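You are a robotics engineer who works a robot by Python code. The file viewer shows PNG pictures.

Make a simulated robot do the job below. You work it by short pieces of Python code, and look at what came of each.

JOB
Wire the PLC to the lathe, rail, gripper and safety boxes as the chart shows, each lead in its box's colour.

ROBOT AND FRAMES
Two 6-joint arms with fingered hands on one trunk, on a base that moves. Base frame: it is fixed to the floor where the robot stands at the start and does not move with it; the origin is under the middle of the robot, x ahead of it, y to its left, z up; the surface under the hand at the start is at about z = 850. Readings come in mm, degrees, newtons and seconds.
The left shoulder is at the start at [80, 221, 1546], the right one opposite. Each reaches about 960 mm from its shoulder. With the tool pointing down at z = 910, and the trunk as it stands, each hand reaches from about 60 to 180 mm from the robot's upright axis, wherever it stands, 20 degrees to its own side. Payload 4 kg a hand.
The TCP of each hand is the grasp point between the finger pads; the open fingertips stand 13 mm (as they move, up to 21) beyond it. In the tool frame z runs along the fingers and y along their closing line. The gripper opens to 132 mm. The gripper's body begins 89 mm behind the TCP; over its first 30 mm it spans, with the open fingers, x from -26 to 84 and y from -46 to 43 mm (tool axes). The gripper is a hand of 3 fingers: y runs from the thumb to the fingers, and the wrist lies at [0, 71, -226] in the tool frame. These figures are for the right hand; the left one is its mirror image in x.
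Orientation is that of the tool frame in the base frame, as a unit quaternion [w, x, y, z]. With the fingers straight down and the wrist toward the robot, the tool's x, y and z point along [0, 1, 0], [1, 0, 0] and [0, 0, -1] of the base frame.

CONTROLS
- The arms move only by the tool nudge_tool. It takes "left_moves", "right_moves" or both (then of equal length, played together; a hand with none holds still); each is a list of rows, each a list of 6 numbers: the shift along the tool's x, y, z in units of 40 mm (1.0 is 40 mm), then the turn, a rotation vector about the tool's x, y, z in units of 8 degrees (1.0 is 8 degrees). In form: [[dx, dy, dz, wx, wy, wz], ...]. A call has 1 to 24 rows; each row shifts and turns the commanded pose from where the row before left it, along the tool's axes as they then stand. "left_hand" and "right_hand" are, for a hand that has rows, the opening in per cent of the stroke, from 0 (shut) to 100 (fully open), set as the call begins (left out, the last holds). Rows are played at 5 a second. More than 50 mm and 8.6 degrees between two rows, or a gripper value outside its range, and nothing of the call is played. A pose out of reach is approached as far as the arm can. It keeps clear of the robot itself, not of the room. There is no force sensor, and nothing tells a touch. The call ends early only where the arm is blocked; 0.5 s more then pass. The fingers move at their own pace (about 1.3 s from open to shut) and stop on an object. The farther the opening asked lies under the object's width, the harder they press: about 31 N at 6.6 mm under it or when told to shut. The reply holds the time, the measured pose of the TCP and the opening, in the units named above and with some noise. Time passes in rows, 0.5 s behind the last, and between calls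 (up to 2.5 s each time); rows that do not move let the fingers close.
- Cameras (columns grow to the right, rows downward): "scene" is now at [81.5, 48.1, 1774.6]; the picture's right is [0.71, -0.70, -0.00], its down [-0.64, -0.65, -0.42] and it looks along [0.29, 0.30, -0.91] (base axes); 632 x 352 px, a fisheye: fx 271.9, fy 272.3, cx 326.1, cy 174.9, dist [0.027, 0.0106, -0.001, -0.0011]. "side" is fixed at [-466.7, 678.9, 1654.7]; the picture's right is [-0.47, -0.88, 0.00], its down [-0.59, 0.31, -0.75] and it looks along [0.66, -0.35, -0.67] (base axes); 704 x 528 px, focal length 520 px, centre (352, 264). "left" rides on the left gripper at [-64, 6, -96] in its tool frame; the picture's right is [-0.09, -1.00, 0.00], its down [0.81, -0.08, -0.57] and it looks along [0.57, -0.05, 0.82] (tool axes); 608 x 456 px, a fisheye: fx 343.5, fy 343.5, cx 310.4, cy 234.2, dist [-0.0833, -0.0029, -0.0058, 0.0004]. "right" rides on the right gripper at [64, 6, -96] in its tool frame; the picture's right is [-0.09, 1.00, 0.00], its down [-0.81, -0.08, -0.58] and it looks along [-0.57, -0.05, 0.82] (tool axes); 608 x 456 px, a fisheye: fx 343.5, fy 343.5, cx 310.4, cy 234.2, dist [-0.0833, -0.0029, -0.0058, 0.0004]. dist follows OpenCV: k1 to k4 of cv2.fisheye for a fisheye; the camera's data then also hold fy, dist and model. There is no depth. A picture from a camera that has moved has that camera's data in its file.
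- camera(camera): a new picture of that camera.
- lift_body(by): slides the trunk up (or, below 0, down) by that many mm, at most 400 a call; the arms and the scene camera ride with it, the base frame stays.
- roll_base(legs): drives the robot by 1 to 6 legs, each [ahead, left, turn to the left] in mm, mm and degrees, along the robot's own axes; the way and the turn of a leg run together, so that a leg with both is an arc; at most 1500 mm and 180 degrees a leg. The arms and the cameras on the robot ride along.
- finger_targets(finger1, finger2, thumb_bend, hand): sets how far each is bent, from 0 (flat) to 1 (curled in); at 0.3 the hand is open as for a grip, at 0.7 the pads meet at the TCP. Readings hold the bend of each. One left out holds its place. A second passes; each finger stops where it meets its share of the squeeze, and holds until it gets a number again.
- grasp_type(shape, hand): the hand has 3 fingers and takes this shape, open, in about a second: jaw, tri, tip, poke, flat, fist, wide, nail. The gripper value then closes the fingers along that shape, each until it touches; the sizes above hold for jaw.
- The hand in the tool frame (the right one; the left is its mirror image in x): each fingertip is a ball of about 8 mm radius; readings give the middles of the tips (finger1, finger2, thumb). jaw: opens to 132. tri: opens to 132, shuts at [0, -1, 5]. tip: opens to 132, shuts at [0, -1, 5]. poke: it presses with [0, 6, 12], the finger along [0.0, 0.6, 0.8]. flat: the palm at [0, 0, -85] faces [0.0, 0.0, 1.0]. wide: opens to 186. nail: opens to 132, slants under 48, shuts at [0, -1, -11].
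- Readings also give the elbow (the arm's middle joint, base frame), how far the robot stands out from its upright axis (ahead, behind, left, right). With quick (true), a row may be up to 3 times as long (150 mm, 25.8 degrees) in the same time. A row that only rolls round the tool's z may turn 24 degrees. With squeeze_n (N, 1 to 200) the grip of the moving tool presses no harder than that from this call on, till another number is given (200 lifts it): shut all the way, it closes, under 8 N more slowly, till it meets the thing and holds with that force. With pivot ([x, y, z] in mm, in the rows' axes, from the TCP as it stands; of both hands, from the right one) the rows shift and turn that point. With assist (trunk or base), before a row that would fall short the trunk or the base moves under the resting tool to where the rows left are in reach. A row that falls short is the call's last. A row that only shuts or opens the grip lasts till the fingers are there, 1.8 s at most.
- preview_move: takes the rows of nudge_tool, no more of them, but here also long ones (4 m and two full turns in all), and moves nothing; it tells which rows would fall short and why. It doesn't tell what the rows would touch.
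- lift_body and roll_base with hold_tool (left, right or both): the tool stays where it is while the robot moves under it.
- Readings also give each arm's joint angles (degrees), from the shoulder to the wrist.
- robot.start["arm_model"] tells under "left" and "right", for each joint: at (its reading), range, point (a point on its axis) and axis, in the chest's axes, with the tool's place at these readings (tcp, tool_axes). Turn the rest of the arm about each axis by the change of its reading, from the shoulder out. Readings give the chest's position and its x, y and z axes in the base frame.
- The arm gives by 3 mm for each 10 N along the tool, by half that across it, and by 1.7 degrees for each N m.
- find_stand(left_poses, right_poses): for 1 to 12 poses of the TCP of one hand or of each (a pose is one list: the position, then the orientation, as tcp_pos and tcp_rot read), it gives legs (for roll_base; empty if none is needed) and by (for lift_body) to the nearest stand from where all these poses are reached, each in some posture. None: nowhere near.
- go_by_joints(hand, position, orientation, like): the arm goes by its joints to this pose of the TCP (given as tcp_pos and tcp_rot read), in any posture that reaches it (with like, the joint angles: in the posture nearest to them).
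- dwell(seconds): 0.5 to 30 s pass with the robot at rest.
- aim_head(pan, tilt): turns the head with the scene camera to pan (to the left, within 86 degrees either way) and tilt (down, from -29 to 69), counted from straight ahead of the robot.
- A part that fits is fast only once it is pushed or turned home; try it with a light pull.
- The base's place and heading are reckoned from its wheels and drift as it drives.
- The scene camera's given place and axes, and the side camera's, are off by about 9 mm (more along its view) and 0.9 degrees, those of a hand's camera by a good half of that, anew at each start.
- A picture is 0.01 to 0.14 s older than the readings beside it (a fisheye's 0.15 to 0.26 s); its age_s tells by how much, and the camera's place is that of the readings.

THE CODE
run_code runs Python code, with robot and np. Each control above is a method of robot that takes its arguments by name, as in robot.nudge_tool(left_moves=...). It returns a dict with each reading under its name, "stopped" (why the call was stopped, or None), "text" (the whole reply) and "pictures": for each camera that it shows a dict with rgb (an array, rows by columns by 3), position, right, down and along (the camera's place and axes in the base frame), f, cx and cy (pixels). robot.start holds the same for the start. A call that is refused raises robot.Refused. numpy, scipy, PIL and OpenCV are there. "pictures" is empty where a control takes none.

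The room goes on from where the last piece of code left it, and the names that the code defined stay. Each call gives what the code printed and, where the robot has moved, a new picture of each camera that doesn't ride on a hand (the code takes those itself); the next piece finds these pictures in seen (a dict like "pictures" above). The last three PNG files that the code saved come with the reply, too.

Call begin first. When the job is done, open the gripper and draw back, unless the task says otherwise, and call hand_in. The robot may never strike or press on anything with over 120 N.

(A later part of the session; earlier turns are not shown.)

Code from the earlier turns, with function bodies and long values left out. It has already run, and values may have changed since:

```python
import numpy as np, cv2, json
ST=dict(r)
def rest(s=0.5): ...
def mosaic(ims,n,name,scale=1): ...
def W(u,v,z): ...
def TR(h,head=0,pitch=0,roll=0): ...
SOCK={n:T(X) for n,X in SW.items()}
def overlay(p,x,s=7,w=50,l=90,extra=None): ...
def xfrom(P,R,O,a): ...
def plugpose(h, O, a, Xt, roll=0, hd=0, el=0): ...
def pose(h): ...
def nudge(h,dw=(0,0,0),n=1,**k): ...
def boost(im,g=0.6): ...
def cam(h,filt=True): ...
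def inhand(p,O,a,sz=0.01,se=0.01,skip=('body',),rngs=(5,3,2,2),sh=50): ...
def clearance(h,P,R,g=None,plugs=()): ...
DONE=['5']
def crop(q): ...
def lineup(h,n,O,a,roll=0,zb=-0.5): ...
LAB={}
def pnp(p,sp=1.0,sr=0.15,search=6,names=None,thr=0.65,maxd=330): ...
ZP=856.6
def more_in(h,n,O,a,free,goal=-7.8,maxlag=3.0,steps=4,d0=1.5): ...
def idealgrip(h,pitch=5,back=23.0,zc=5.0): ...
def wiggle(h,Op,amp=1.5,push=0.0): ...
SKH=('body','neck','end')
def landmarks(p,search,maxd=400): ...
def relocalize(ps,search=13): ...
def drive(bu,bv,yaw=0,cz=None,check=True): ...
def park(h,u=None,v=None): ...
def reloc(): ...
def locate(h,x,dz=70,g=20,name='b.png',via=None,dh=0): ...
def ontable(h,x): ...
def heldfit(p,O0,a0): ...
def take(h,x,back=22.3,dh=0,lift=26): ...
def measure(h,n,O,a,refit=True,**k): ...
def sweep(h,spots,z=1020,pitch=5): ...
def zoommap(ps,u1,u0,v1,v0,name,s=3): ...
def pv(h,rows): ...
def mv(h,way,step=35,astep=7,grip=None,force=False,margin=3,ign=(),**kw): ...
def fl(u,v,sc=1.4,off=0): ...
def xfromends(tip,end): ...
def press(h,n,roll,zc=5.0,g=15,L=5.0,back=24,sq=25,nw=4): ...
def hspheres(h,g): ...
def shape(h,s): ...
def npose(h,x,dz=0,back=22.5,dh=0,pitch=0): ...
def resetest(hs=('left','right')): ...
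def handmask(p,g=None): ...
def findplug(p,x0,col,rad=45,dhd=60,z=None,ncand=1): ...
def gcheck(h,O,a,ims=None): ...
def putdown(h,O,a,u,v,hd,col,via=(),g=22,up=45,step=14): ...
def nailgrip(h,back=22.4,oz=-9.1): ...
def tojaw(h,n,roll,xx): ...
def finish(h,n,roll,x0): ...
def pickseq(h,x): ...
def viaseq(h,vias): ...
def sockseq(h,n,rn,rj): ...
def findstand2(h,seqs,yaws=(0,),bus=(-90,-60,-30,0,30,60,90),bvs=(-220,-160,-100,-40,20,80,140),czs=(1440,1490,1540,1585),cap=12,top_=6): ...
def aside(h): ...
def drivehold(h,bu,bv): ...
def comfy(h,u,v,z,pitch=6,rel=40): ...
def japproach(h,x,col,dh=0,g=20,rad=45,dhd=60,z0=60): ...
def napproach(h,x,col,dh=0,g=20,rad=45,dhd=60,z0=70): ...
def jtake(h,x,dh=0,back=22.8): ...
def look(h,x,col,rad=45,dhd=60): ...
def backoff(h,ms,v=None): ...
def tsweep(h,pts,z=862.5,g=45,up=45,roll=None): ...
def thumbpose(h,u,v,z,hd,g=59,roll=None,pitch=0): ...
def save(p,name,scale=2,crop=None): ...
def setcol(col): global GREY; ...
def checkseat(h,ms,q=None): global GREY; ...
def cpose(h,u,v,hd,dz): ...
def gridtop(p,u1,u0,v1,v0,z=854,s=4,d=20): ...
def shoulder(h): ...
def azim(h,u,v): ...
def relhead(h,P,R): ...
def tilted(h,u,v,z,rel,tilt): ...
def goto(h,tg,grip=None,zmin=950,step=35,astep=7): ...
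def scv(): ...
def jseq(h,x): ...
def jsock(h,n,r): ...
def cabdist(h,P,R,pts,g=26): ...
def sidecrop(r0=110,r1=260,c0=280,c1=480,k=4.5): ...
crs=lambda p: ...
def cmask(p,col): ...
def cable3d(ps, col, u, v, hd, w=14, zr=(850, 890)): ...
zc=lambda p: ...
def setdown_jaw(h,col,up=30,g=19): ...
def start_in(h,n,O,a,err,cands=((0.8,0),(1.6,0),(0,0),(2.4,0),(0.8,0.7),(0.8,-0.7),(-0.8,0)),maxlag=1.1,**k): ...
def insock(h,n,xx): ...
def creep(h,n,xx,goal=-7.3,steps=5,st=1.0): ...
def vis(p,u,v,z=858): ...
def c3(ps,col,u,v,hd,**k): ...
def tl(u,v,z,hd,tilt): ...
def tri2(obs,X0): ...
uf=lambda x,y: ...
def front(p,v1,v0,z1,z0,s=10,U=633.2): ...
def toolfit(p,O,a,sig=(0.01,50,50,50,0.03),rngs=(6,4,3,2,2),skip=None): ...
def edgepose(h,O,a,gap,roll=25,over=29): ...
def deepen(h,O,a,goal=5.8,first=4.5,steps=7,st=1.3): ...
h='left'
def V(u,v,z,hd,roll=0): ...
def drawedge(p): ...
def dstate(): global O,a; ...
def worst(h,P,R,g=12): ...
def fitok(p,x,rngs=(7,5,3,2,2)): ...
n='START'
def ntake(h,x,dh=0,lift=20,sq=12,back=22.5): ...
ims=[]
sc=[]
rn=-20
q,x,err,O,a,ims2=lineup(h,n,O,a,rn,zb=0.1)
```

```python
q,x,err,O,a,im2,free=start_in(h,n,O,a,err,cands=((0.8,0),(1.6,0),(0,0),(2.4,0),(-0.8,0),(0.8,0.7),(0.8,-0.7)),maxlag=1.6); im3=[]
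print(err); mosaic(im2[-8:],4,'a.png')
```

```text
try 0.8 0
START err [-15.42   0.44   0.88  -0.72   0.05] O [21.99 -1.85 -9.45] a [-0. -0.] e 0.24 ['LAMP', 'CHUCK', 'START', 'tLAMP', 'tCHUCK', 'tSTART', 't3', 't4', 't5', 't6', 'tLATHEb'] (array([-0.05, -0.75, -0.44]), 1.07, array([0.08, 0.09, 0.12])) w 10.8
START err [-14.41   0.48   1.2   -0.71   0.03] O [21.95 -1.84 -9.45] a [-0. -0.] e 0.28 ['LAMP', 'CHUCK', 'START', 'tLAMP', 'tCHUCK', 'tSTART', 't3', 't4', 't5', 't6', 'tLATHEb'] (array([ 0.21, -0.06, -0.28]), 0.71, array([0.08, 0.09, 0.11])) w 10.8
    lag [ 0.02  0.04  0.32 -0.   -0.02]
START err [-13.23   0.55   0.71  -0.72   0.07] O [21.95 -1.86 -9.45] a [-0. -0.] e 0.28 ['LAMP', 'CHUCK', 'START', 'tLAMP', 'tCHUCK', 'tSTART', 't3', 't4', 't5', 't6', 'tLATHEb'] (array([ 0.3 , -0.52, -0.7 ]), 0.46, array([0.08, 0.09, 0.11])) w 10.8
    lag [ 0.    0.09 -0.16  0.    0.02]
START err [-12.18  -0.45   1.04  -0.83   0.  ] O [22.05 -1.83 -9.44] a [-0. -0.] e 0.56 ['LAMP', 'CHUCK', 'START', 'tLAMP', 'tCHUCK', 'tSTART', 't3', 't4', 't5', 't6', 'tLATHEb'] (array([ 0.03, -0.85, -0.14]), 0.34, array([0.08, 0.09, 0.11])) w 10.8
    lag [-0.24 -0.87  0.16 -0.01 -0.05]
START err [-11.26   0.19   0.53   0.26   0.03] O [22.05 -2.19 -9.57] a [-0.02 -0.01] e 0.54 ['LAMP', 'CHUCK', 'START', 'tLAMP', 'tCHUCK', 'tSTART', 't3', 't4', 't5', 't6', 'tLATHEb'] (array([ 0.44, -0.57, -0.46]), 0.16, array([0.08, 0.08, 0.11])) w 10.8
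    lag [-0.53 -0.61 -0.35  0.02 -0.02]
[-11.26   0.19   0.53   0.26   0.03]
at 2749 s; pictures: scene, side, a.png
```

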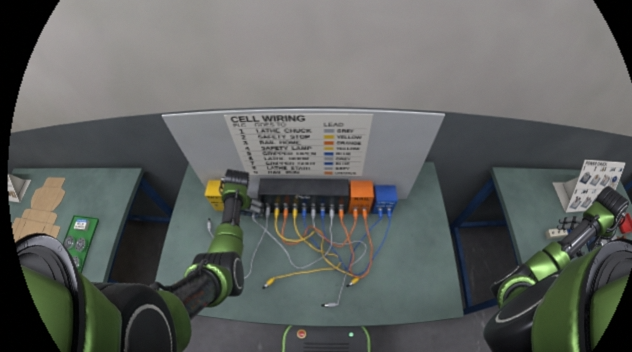

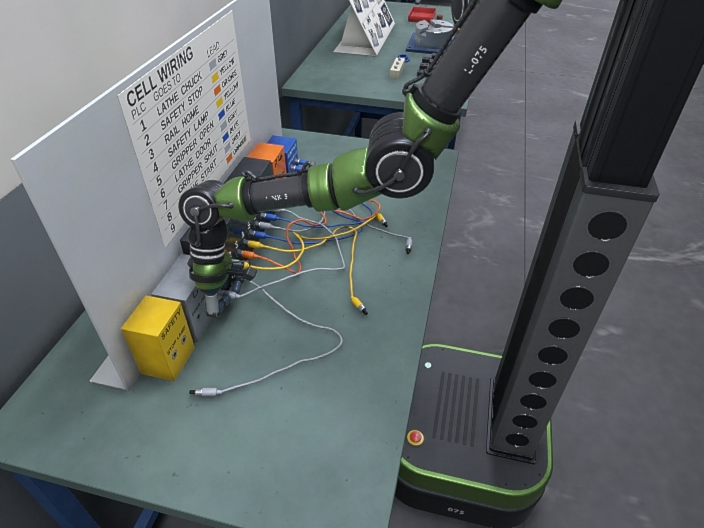

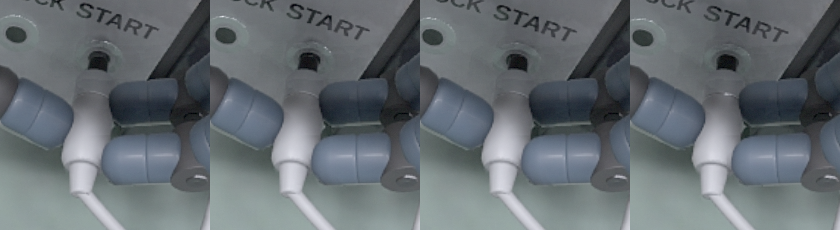

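```python
def _meas(h,n,O,a,refit=True,**k):
    p=cam(h); near=xfrom(p['P'],p['R'],O,a)[0]>SOCK[n][0]-21
    q,o,inf=pnp(p,names=[m for m in SOCK if m not in DONE and not(near and m==n)] or ['none'] if False else ([m for m in SOCK if m not in DONE and not(near and m==n)] or None),**k)
    if refit: O,a,x,e=inhand(q,O,a,skip=SKH)
    else: x=xfrom(q['P'],q['R'],O,a); e=0
    err=x-np.r_[SOCK[n],0,0]
    print(n,'err',err,'O',O,'a',a[1:],'e %.2f'%e,len(o),inf and (inf['d'],inf['rms'],inf['sd']),'w',ST[h+'_grip_width'])
    return q,x,err,O,a
q,x,err,d,im3=more_in(h,n,O,a,free,goal=-7.2,maxlag=2.6,steps=4,d0=1.5); print(err,d)
mosaic(im3+[boost(overlay(q,x,s=6))],5,'a.png'); print(list(LAB))
```

```text
START err [-11.19   0.34   1.37   0.33   0.02] O [21.08 -2.08 -9.53] a [-0.02 -0.01] e 0.44 10 (array([-0.46, -0.61, -0.47]), 0.14, array([0.08, 0.09, 0.1 ])) w 10.0
    lag [-0.99 -0.36  0.49  0.04 -0.03]
START err [-10.02   0.27   0.74  -0.11   0.01] O [21.26 -1.92 -9.47] a [-0.01 -0.01] e 0.51 10 (array([-0.41, -0.77, -0.5 ]), 0.15, array([0.08, 0.09, 0.1 ])) w 10.0
    lag [-1.49 -0.26 -0.14  0.02 -0.04]
START err [-9.01  0.14  0.26 -0.46  0.01] O [21.6  -1.8  -9.43] a [-0.01 -0.01] e 0.65 10 (array([-1.04, -0.77, -0.83]), 0.14, array([0.08, 0.09, 0.1 ])) w 10.8
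    lag [-2.32 -0.25 -0.62  0.01 -0.04]
START err [-7.34 -0.25  0.5  -0.91  0.03] O [21.59 -1.43 -9.3 ] a [-0. -0.] e 0.53 9 (array([-0.84, -0.65, -0.21]), 0.12, array([0.08, 0.09, 0.09])) w 10.8
    lag [-2.13 -0.25 -0.38  0.01 -0.03]
[-7.34 -0.25  0.5  -0.91  0.03] [-2.13 -0.25 -0.38  0.01 -0.03]
['tSTOP', 'tLAMP', 'tDOOR', 'tCHUCK', 'tSTART', 't1', 't2', 't3', 't4', 't5', 't6', 't7', 't8', 't9', 'tHOME', 'tRUN', 'tOPEN', 'tSHUT', 'tSAFETYa', 'tSAFETYb', 'tLATHEa', 'tLATHEb', 'tGRIPPERa', 'tGRIPPERb', 'tRA']
at 2754 s; pictures: scene, side, a.png
```

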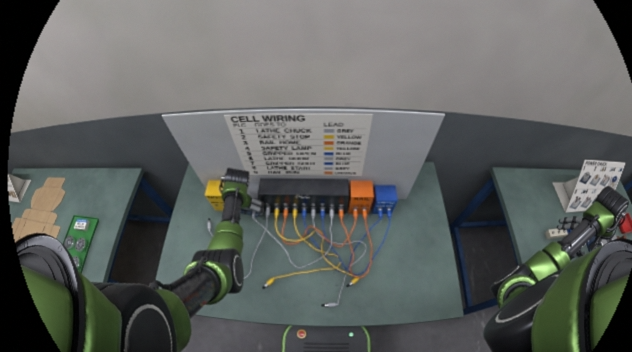

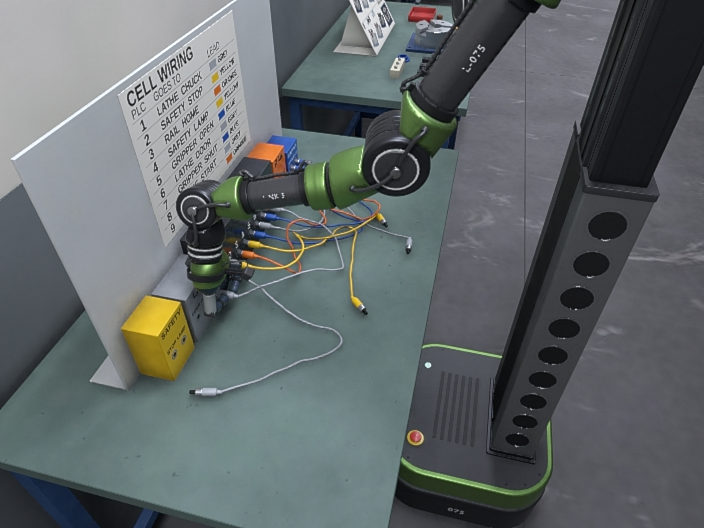

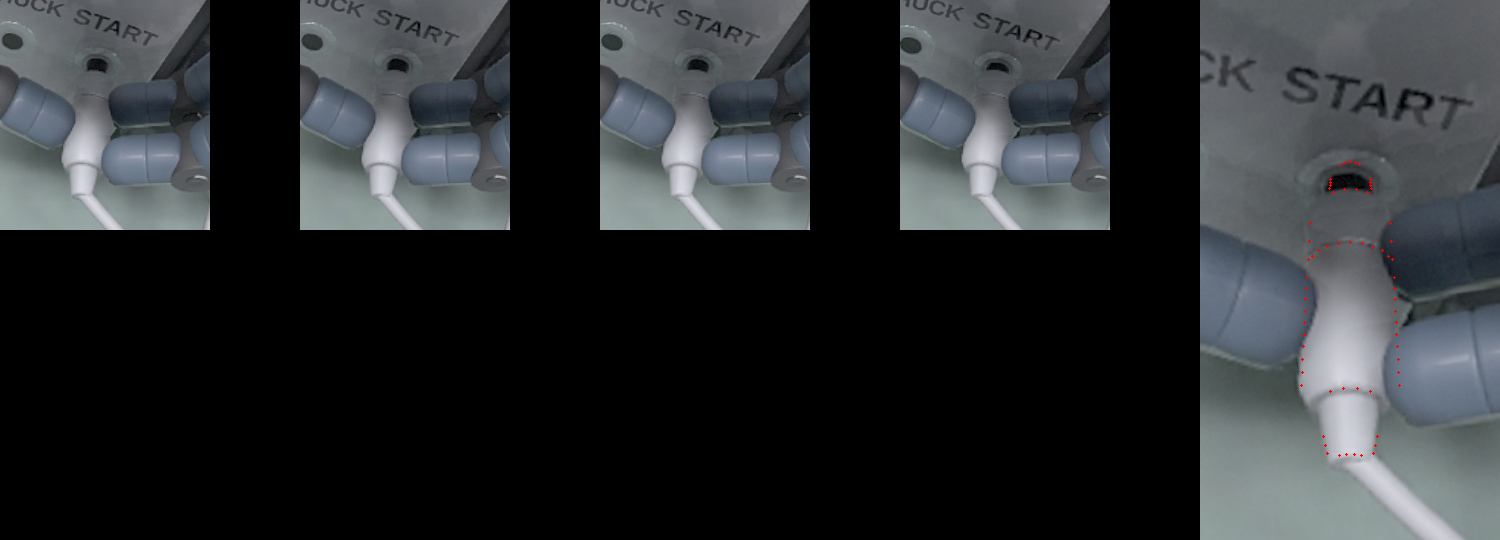

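```python
O1=np.array([21.6,-1.6,-9.35]); a1=np.array([1,0,0.])
wiggle(h,O1+a1*10,amp=1.2,push=0.3); rest(); q,x,err,O2,a2=measure(h,n,O1,a1,sp=2); i0=boost(overlay(q,x,s=6))
d=xfrom(q['P'],q['R'],O,a)-xfrom(*pose(h),O,a)-free; print('lag',d)
nudge(h,(min(0,d[0]+0.3),d[1]*.7,d[2]*.7),contact=True)
x1,im=tojaw(h,n,-15,np.r_[SOCK[n]+[err[0],0,0],0,1]); mosaic([i0,im],2,'a.png')
```

```text
START err [-6.86 -0.17  0.59 -1.39 -0.37] O [21.44 -1.36 -9.26] a [0.01 0.  ] e 0.61 9 (array([-0.62, -0.41, -0.22]), 0.12, array([0.07, 0.08, 0.09])) w 10.9
lag [-1.81 -0.1  -0.28  0.18 -0.25]
let go [-6.33  0.13  0.03 -0.77  1.05] 0.34
at 2767 s; pictures: scene, side, a.png
```

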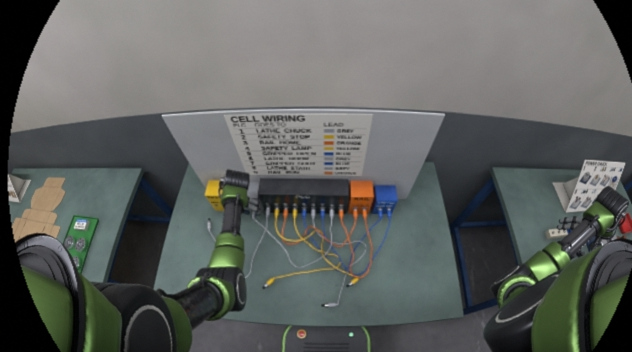

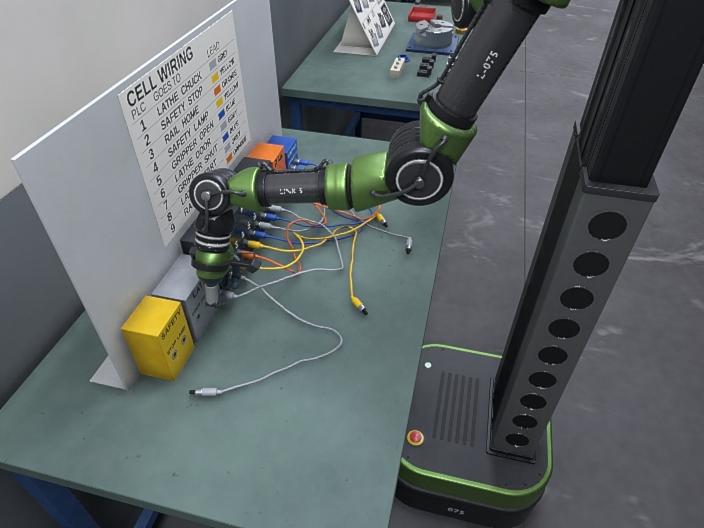

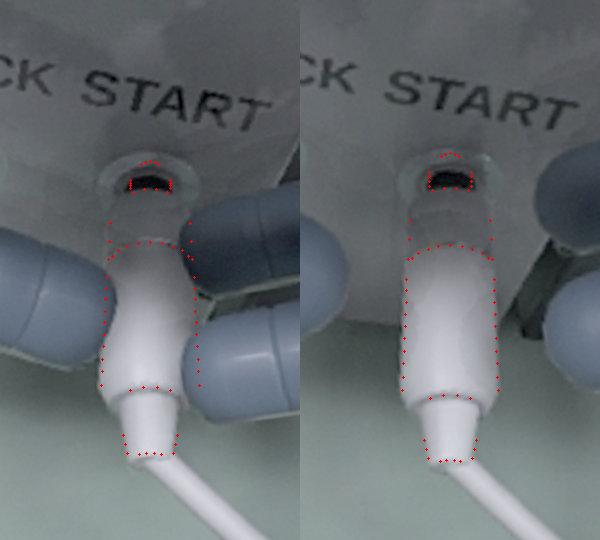

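```python
q,xx,O,a,free,ims=finish(h,n,-15,x1); mosaic(ims,5,'a.png'); print(DONE)
```

```text
free plug [-5.95  0.15 -0.18 -0.79  2.05] 0.19
before closing [-5.88  0.15 -0.19 -0.76  2.17] 0.18 (array([23.35, -0.9 ,  6.92]), array([ 1.  , -0.02,  0.08]))
closed [-5.82  0.21  0.   -1.82  0.67] 0.15 [23.43 -0.9   6.26] [ 0.99 -0.01  0.11] 11.6
  plug [-5.76  0.26 -0.35  0.27 -0.16] e 0.25 slip -0.41 lag [-3.43 -0.16 -0.72] w 11.6 11
  plug [-3.99  0.06 -0.72 -0.69 -0.18] e 0.19 slip -0.49 lag [-4.46  0.29 -1.08] w 11.8 11
  plug [-1.84  0.27 -0.17 -0.38 -0.06] e 0.28 slip -0.44 lag [-4.21 -0.01 -0.58] w 11.9 10
  plug [-0.52  0.46 -0.3  -0.51 -0.06] e 0.22 slip -0.59 lag [-3.82 -0.27 -0.71] w 11.3 10
  plug [ 0.26  0.53 -0.25 -0.29 -0.18] e 0.28 slip -0.76 lag [-4.34 -0.38 -0.61] w 11.3 9
  plug [ 0.25  0.31 -0.35 -0.34 -0.36] e 0.25 slip -0.84 lag [-5.21 -0.62 -0.63] w 11.2 9
  plug [ 0.44  0.49  0.15 -0.26  0.12] e 0.20 slip 0.18 lag [ 0.32 -0.18  0.11] w 11.0 10
  plug [ 0.36  0.57  0.01  0.09 -0.06] e 0.25 slip -0.56 lag [-4.12 -0.35  0.05] w 11.1 9
SEATED START [ 0.12  0.02  0.01 -0.02 -0.01] 0.27
['5', 'OPEN', '6', '7', 'SHUT', '4', '3', 'HOME', '8', '9', 'RUN', '2', '1', 'START']
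at 2804 s; pictures: scene, side, a.png
```

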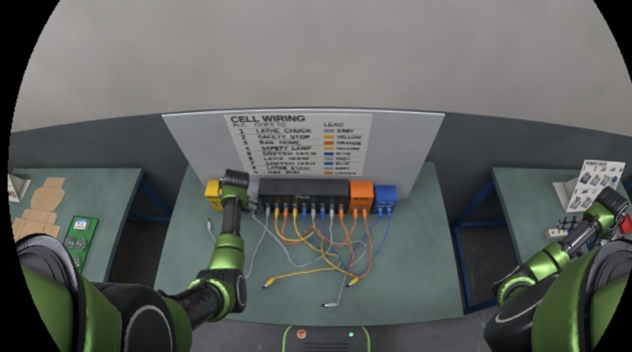

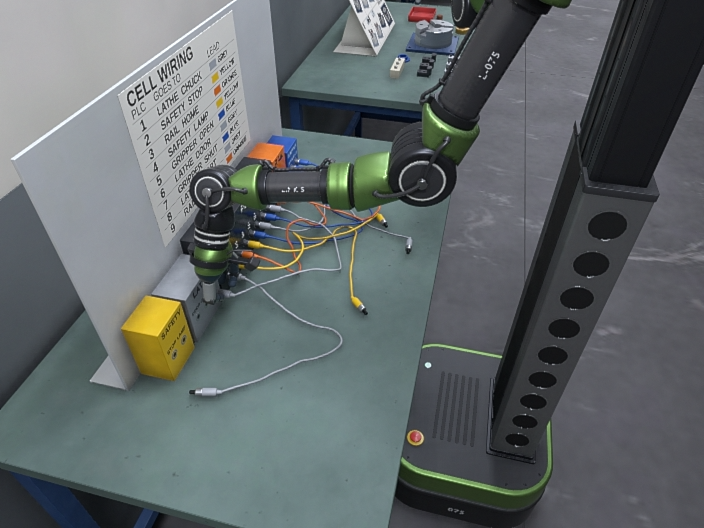

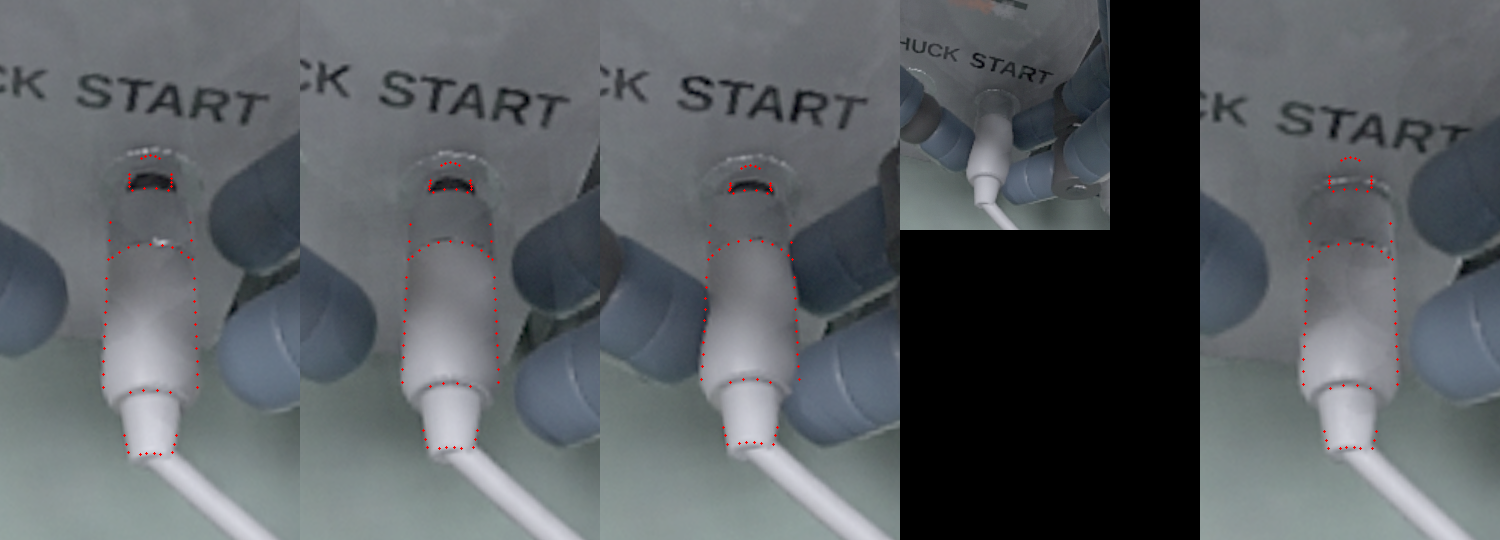

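```python
im=backoff(h,['START','1','2'],v=120); save(im,'b.png',1)
ps=sweep(h,[(500,200),(490,330),(400,260)],z=1020)
zoommap(ps,640,205,480,30,'a.png',s=2.5)
```

```text
seat {'START': (0.03, 0.24), '1': (-0.78, 0.37), '2': (-0.2, 0.39)}
at 2813 s; pictures: scene, side, b.png, a.png
```

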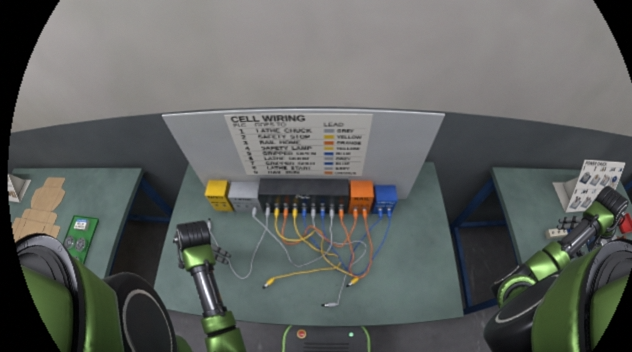

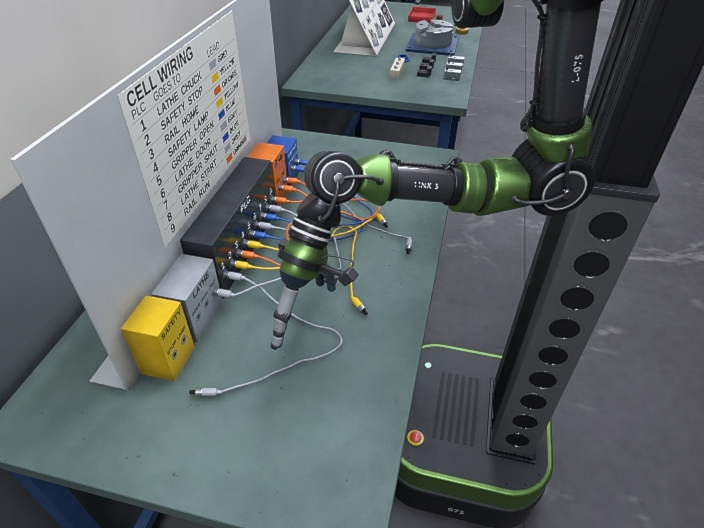

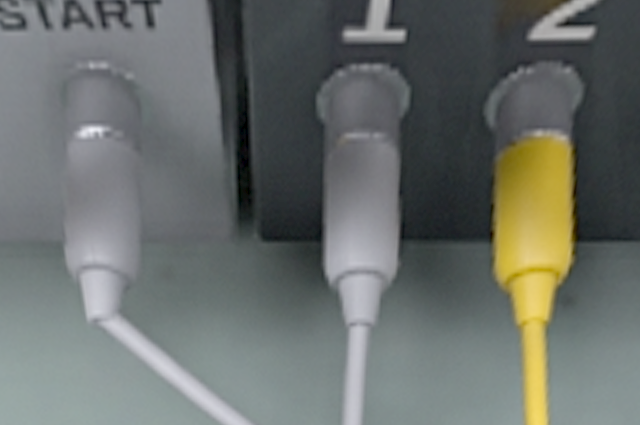

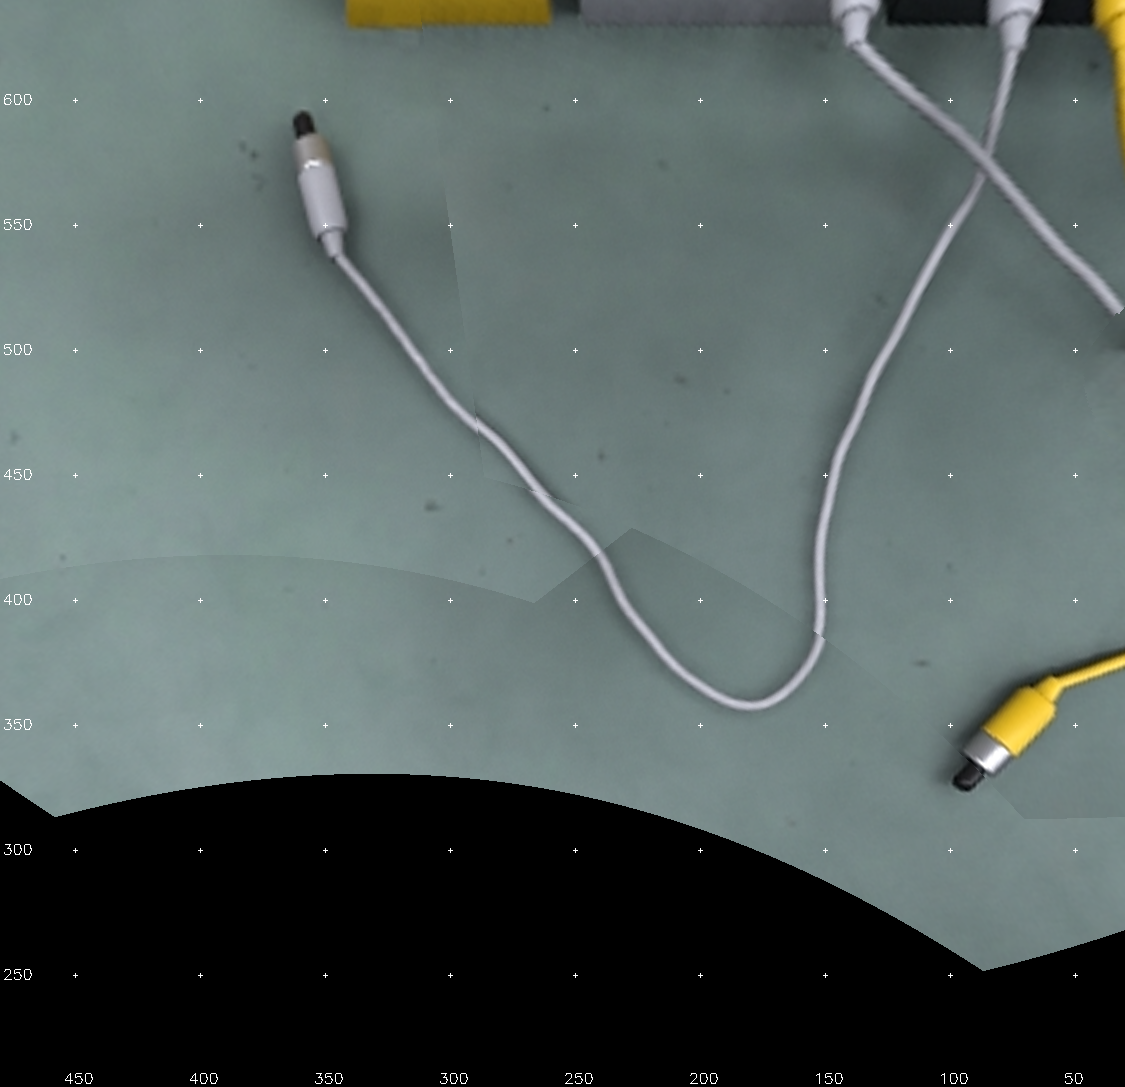

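```python
for r in (-19,-15,-12,-8):
    w=plugpose(h,*idealgrip(h,5,24,5),SOCK['1'],r,hd=-0.3)
    print(r,[round(clearance(h,*w,20,[m])['plug'],1) for m in ('START','2')],round(clearance(h,*w,20,[])['box'],1))
```

```text
-19 [np.float64(0.5), np.float64(1.9)] 3.6
-15 [np.float64(3.3), np.float64(0.4)] 3.6
-12 [np.float64(5.4), np.float64(-0.6)] 3.6
-8 [np.float64(8.3), np.float64(-1.9)] 3.6
at 2813 s; pictures: none, as the robot has not moved
```

```python
setcol('g'); goto(h,(W(570,110,965),TR(h,0,8)),grip=15)
q,xx,ims=press(h,'1',-17,L=6.2,nw=3); mosaic(ims,5,'a.png')
im=backoff(h,['START','1','2'],v=110); save(im,'b.png',1)
```

```text
before 1 [-0.97  0.07  0.01 -0.1   0.01] 0.38 7
at grip, off [-0.19 -0.29 -0.46]
closed [23.54 -0.63  5.94] [ 1.   -0.01  0.08] 10.9 [-0.29 -0.11 -0.43]
  plug [ 0.14  0.63 -0.13  1.18 -0.05] e 0.14 slip 0.61 lag [-3.28 -0.12 -0.54] w 10.9 8
  plug [ 0.21  0.6  -0.4   0.66 -0.28] e 0.12 slip 0.37 lag [-4.96 -0.19 -0.72] w 11.4 8
  plug [ 0.33  0.56 -0.47  0.51  0.02] e 0.12 slip 0.27 lag [-5.99 -0.16 -0.91] w 11.4 7
after 1 [-0.25 -0.03  0.04  0.03 -0.02] 0.39
seat {'START': (0.15, 0.25), '1': (-0.13, 0.36), '2': (-0.19, 0.41)}
at 2839 s; pictures: scene, side, a.png, b.png
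```

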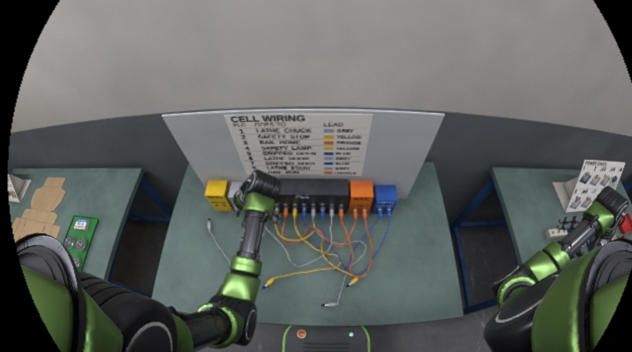

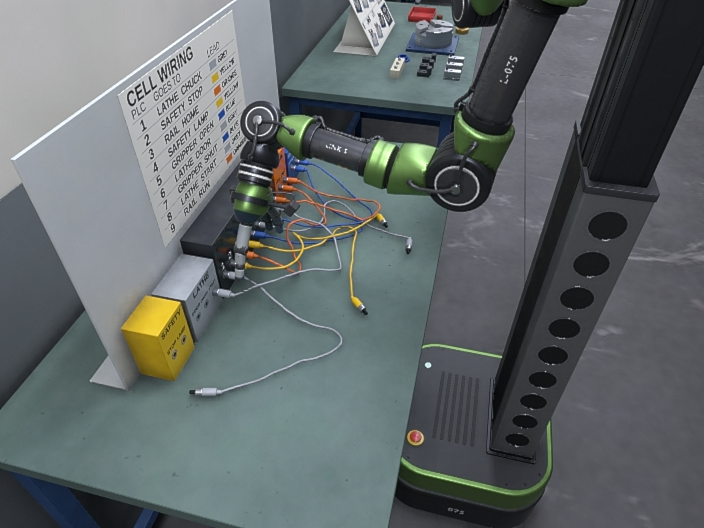

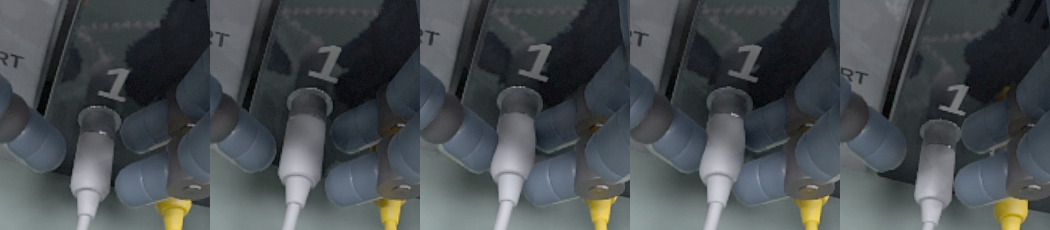

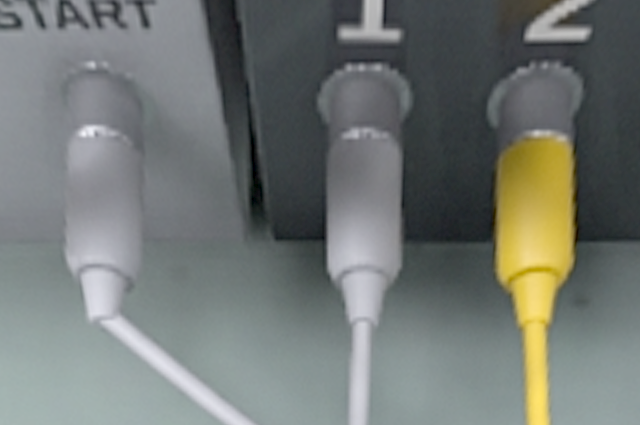

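```python
n='CHUCK'; x=np.array([585,357,ZP,13,0.])
out=findstand2(h,[(h,pickseq(h,x)),(h,sockseq(h,n,-25,-19))],bus=(35,70),bvs=(-130,-80,-30,30),czs=(1540,1585),top_=4)
if out[0][2][:2]!=(35,-130): print('better stand')
x,p=napproach(h,x,'g',rad=40,dhd=40)
```

```text
([28.6, 29.3], (35, -130, 0, 1540))
([23.2, 35.0], (70, -130, 0, 1585))
([15.2, 32.9], (35, -80, 0, 1585))
([34.5, 27.8], (70, -130, 0, 1540))
look [580.38 357.51 856.6   14.19  -0.  ] score 1.63 e 0.29
at 2843 s; pictures: scene, side, b.png
```

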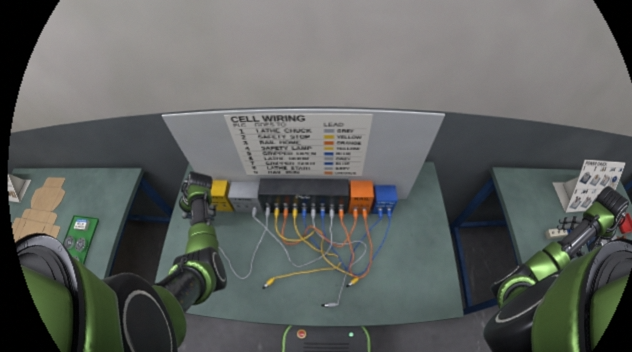

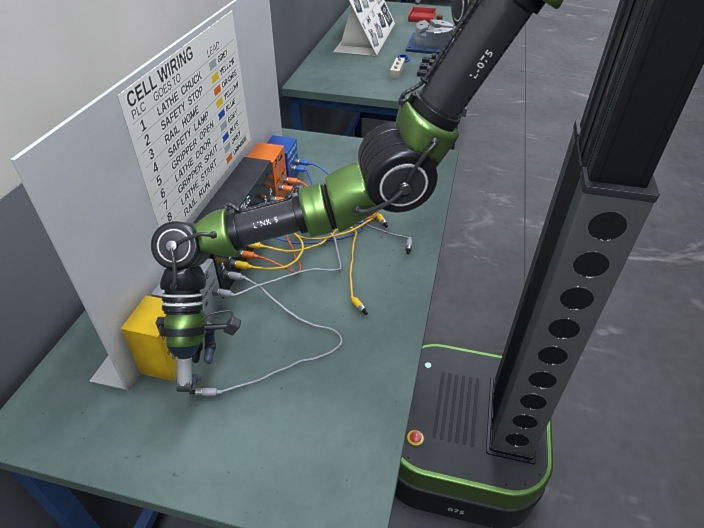

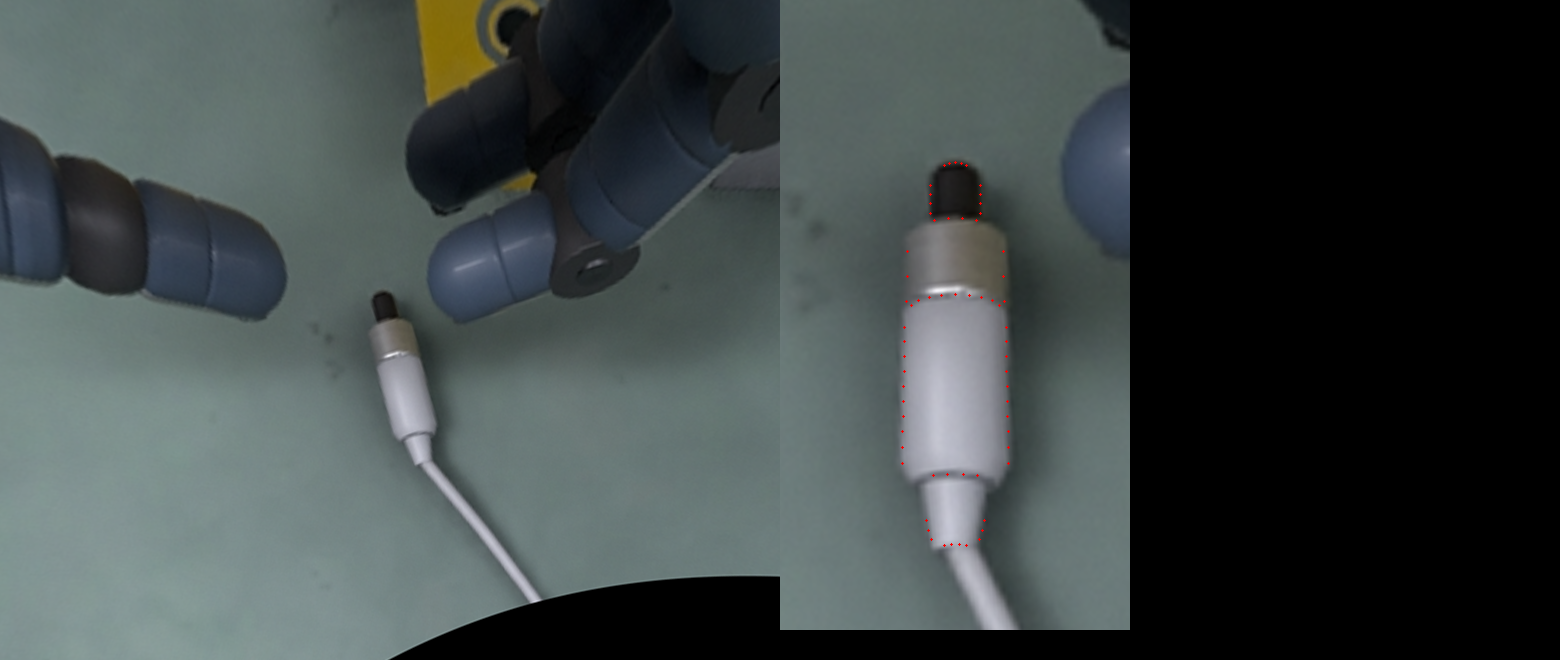

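```python
O,a,ims=ntake(h,x,back=21.5); mosaic(ims,4,'a.png')
```

```text
O [20.92  0.5  -9.02] a [ 1. -0.  0.] e 0.85 z 847.4
held [21.24 -1.96 -9.01] [ 1.    0.01 -0.  ] 0.19 13.6
lifted [21.12 -1.78 -9.01] [ 1.    0.01 -0.  ] 0.21 12.0
at 2852 s; pictures: scene, side, a.png
```

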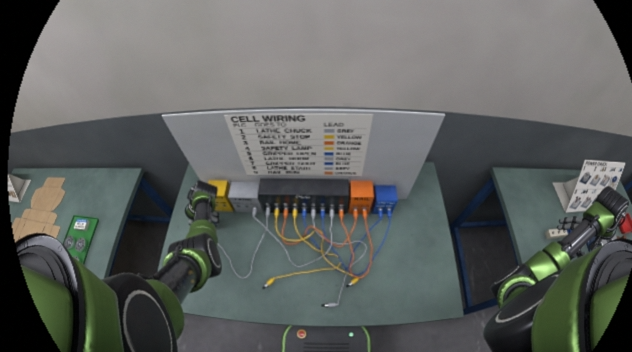

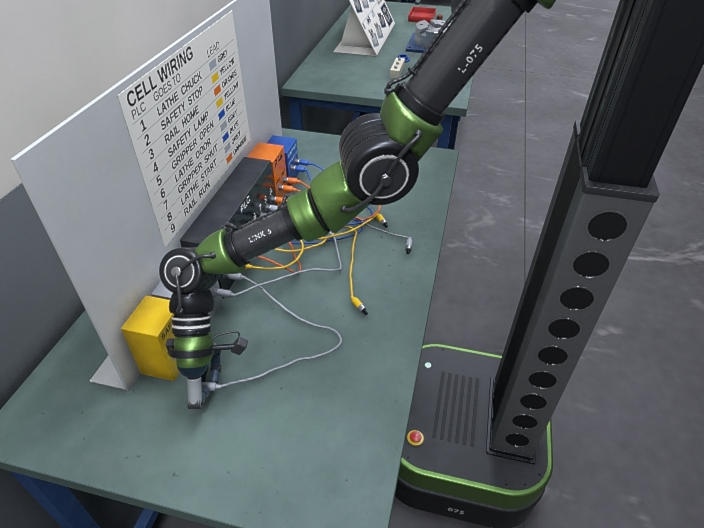

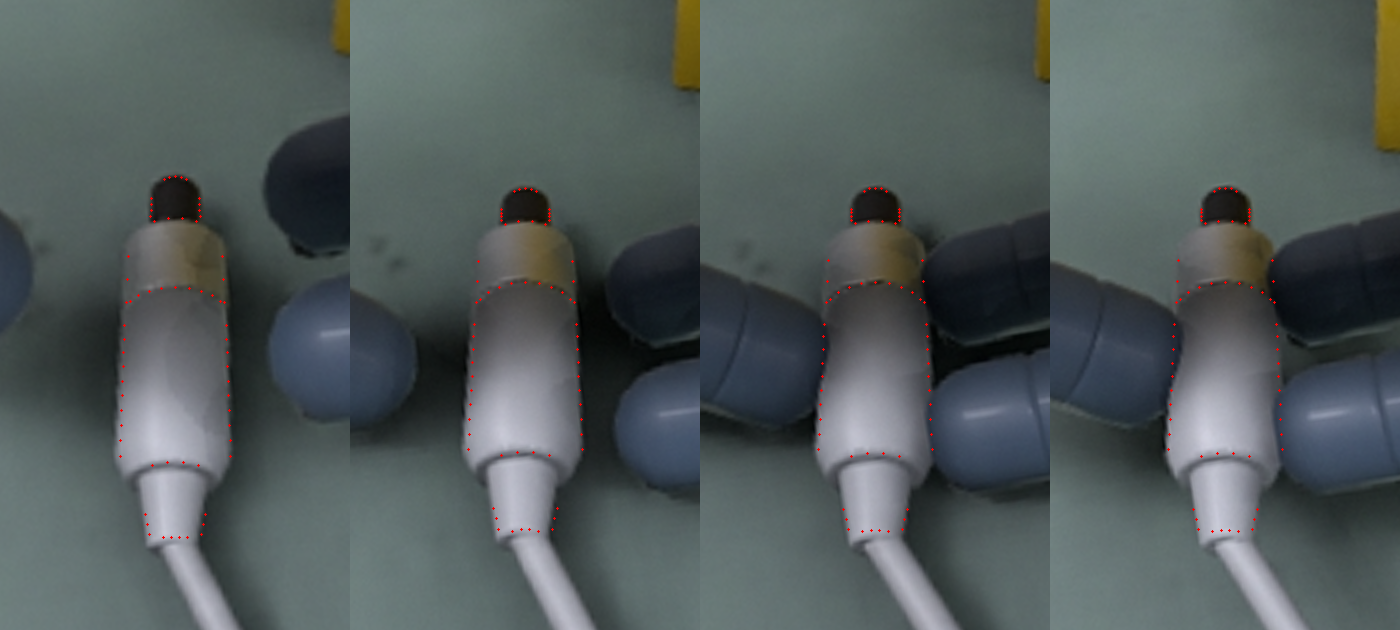

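```python
print([{k:round(float(v),1) for k,v in clearance(h,*plugpose(h,O,a,SOCK[n]+[-6,0,0],r),12,DONE).items()} for r in (-22,-25,-28)])
rn=-27; ims=[]
mv(h,[V(565,330,905,8,-8),V(560,240,918,0,-22),plugpose(h,O,a,SOCK[n]+[-60,6,14],rn)],step=18,astep=5)
O,a,ok=gcheck(h,O,a,ims)
q,x,err,O,a,ims2=lineup(h,n,O,a,rn,zb=0.1); print(err,O,a); mosaic(ims2,3,'a.png')
```

```text
[{'box': 3.7, 'board': 26.3, 'table': 38.7, 'plug': 2.0}, {'box': 3.7, 'board': 26.3, 'table': 38.1, 'plug': 3.7}, {'box': 2.4, 'board': 26.3, 'table': 36.6, 'plug': 5.0}]
  grip [20.93 -1.82 -9.03] [ 1.  0. -0.] e 0.22 w 12.0 at [573.36 195.14 913.75   0.29  -0.13]
CHUCK err [-42.4   -0.41  -0.43   0.34   0.21] O [20.96 -1.8  -9.02] a [ 0. -0.] e 0.22 10 (array([-0.76, -0.51, -0.19]), 0.12, array([0.1 , 0.11, 0.19])) w 12.0
CHUCK err [-25.44   0.54   0.45  -0.2    0.05] O [21.   -1.8  -9.03] a [ 0. -0.] e 0.22 10 (array([ 0.11, -0.44, -0.28]), 0.11, array([0.09, 0.09, 0.14])) w 12.0
CHUCK err [-17.53  -0.35   0.28  -0.52   0.03] O [20.67 -1.67 -8.96] a [0.01 0.  ] e 0.19 10 (array([ 0.09, -0.12,  0.22]), 0.11, array([0.08, 0.09, 0.12])) w 11.7
[-17.53  -0.35   0.28  -0.52   0.03] [20.67 -1.67 -8.96] [1.   0.01 0.  ]
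at 2860 s; pictures: scene, side, a.png
```

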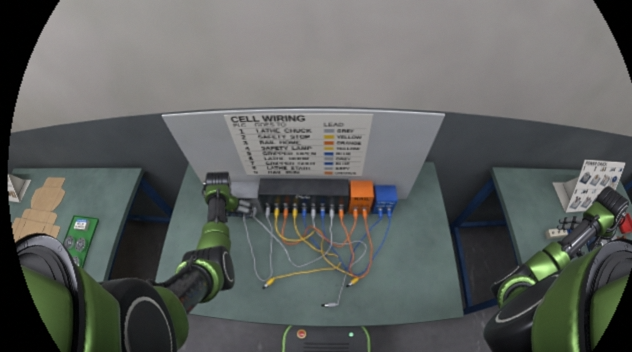

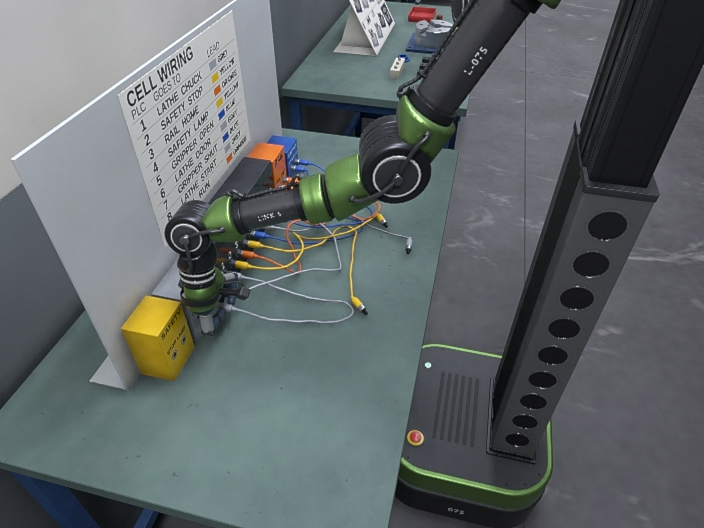

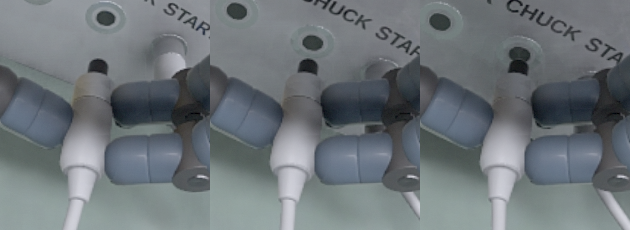

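```python
q,x,err,O,a,im2,free=start_in(h,n,O,a,err,cands=((0.3,0),(1.1,0),(-0.5,0),(1.9,0),(-1.3,0),(0.3,0.7),(0.3,-0.7)),maxlag=1.6); im3=[]
if err[0]>-12.4:
    q,x,err,d,im3=more_in(h,n,O,a,free,goal=-7.0,maxlag=2.6,steps=5,d0=1.5); print(err,d)
mosaic(im3[-4:]+[boost(overlay(q,x,s=6))],5,'a.png')
```

```text
try 0.3 0
CHUCK err [-16.24  -0.28  -0.46  -0.5    0.02] O [20.67 -1.67 -8.96] a [0.01 0.  ] e 0.18 10 (array([-0.05, -0.81, -0.61]), 0.11, array([0.08, 0.09, 0.13])) w 11.7
CHUCK err [-16.25  -0.07   0.31  -0.48   0.04] O [20.67 -1.69 -8.96] a [0.01 0.  ] e 0.19 10 (array([-0.54, -0.74, -0.64]), 0.12, array([0.08, 0.09, 0.13])) w 11.7
CHUCK err [-14.53   0.12   0.43  -0.5    0.02] O [20.69 -1.66 -8.95] a [0.01 0.  ] e 0.20 10 (array([-0.57, -0.41, -0.22]), 0.11, array([0.08, 0.09, 0.12])) w 11.7
    lag [-0.14  0.22  0.12  0.   -0.02]
CHUCK err [-13.3    0.28   0.86  -0.49   0.05] O [20.68 -1.68 -8.96] a [0.01 0.  ] e 0.20 10 (array([-0.04, -0.1 , -0.03]), 0.11, array([0.08, 0.08, 0.12])) w 11.7
    lag [-0.12  0.36  0.55 -0.    0.01]
CHUCK err [-12.11   0.4    0.41  -0.49   0.05] O [20.65 -1.68 -8.96] a [0.01 0.  ] e 0.19 10 (array([-0.42, -0.52, -0.44]), 0.11, array([0.08, 0.08, 0.11])) w 11.7
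    lag [-0.09  0.48  0.11 -0.    0.01]
CHUCK err [-11.     0.53   0.83  -0.44   0.06] O [20.72 -1.7  -8.97] a [0.01 0.  ] e 0.34 10 (array([-0.25, -0.39,  0.05]), 0.11, array([0.08, 0.08, 0.11])) w 11.7
    lag [-0.25  0.59  0.52 -0.    0.01]
CHUCK err [-10.07   0.17   0.26  -1.04   0.11] O [20.57 -1.36 -8.8 ] a [0.02 0.  ] e 0.31 11 (array([-0.56, -0.3 , -0.23]), 0.13, array([0.08, 0.08, 0.11])) w 11.6
    lag [-0.67  0.62 -0.05 -0.01  0.06]
CHUCK err [-8.95 -0.12  0.29 -1.63  0.08] O [20.21 -0.99 -8.61] a [0.03 0.01] e 0.71 11 (array([-0.25, -0.15, -0.63]), 0.11, array([0.08, 0.08, 0.1 ])) w 11.6
    lag [-0.69  0.74 -0.02 -0.01  0.04]
CHUCK err [-8.72  0.52  0.65 -0.83  0.08] O [20.01 -1.52 -8.88] a [0.01 0.  ] e 0.66 11 (array([-0.77, -0.41, -0.48]), 0.12, array([0.08, 0.08, 0.1 ])) w 11.6
    lag [-1.76  0.79  0.34  0.    0.03]
CHUCK err [-7.52  0.21  0.2  -1.22  0.01] O [20.17 -1.27 -8.75] a [0.02 0.01] e 0.42 11 (array([-1.31, -0.26, -0.57]), 0.12, array([0.08, 0.08, 0.1 ])) w 11.6
    lag [-2.22  0.76 -0.11 -0.01 -0.03]
CHUCK err [-5.94  0.16  0.23 -1.14  0.01] O [20.1  -1.29 -8.76] a [0.02 0.01] e 0.68 11 (array([-1.29, -0.49, -0.29]), 0.12, array([0.07, 0.08, 0.1 ])) w 11.6
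    lag [-2.08  0.69 -0.08 -0.01 -0.03]
[-5.94  0.16  0.23 -1.14  0.01] [-2.08  0.69 -0.08 -0.01 -0.03]
at 2872 s; pictures: scene, side, a.png
```

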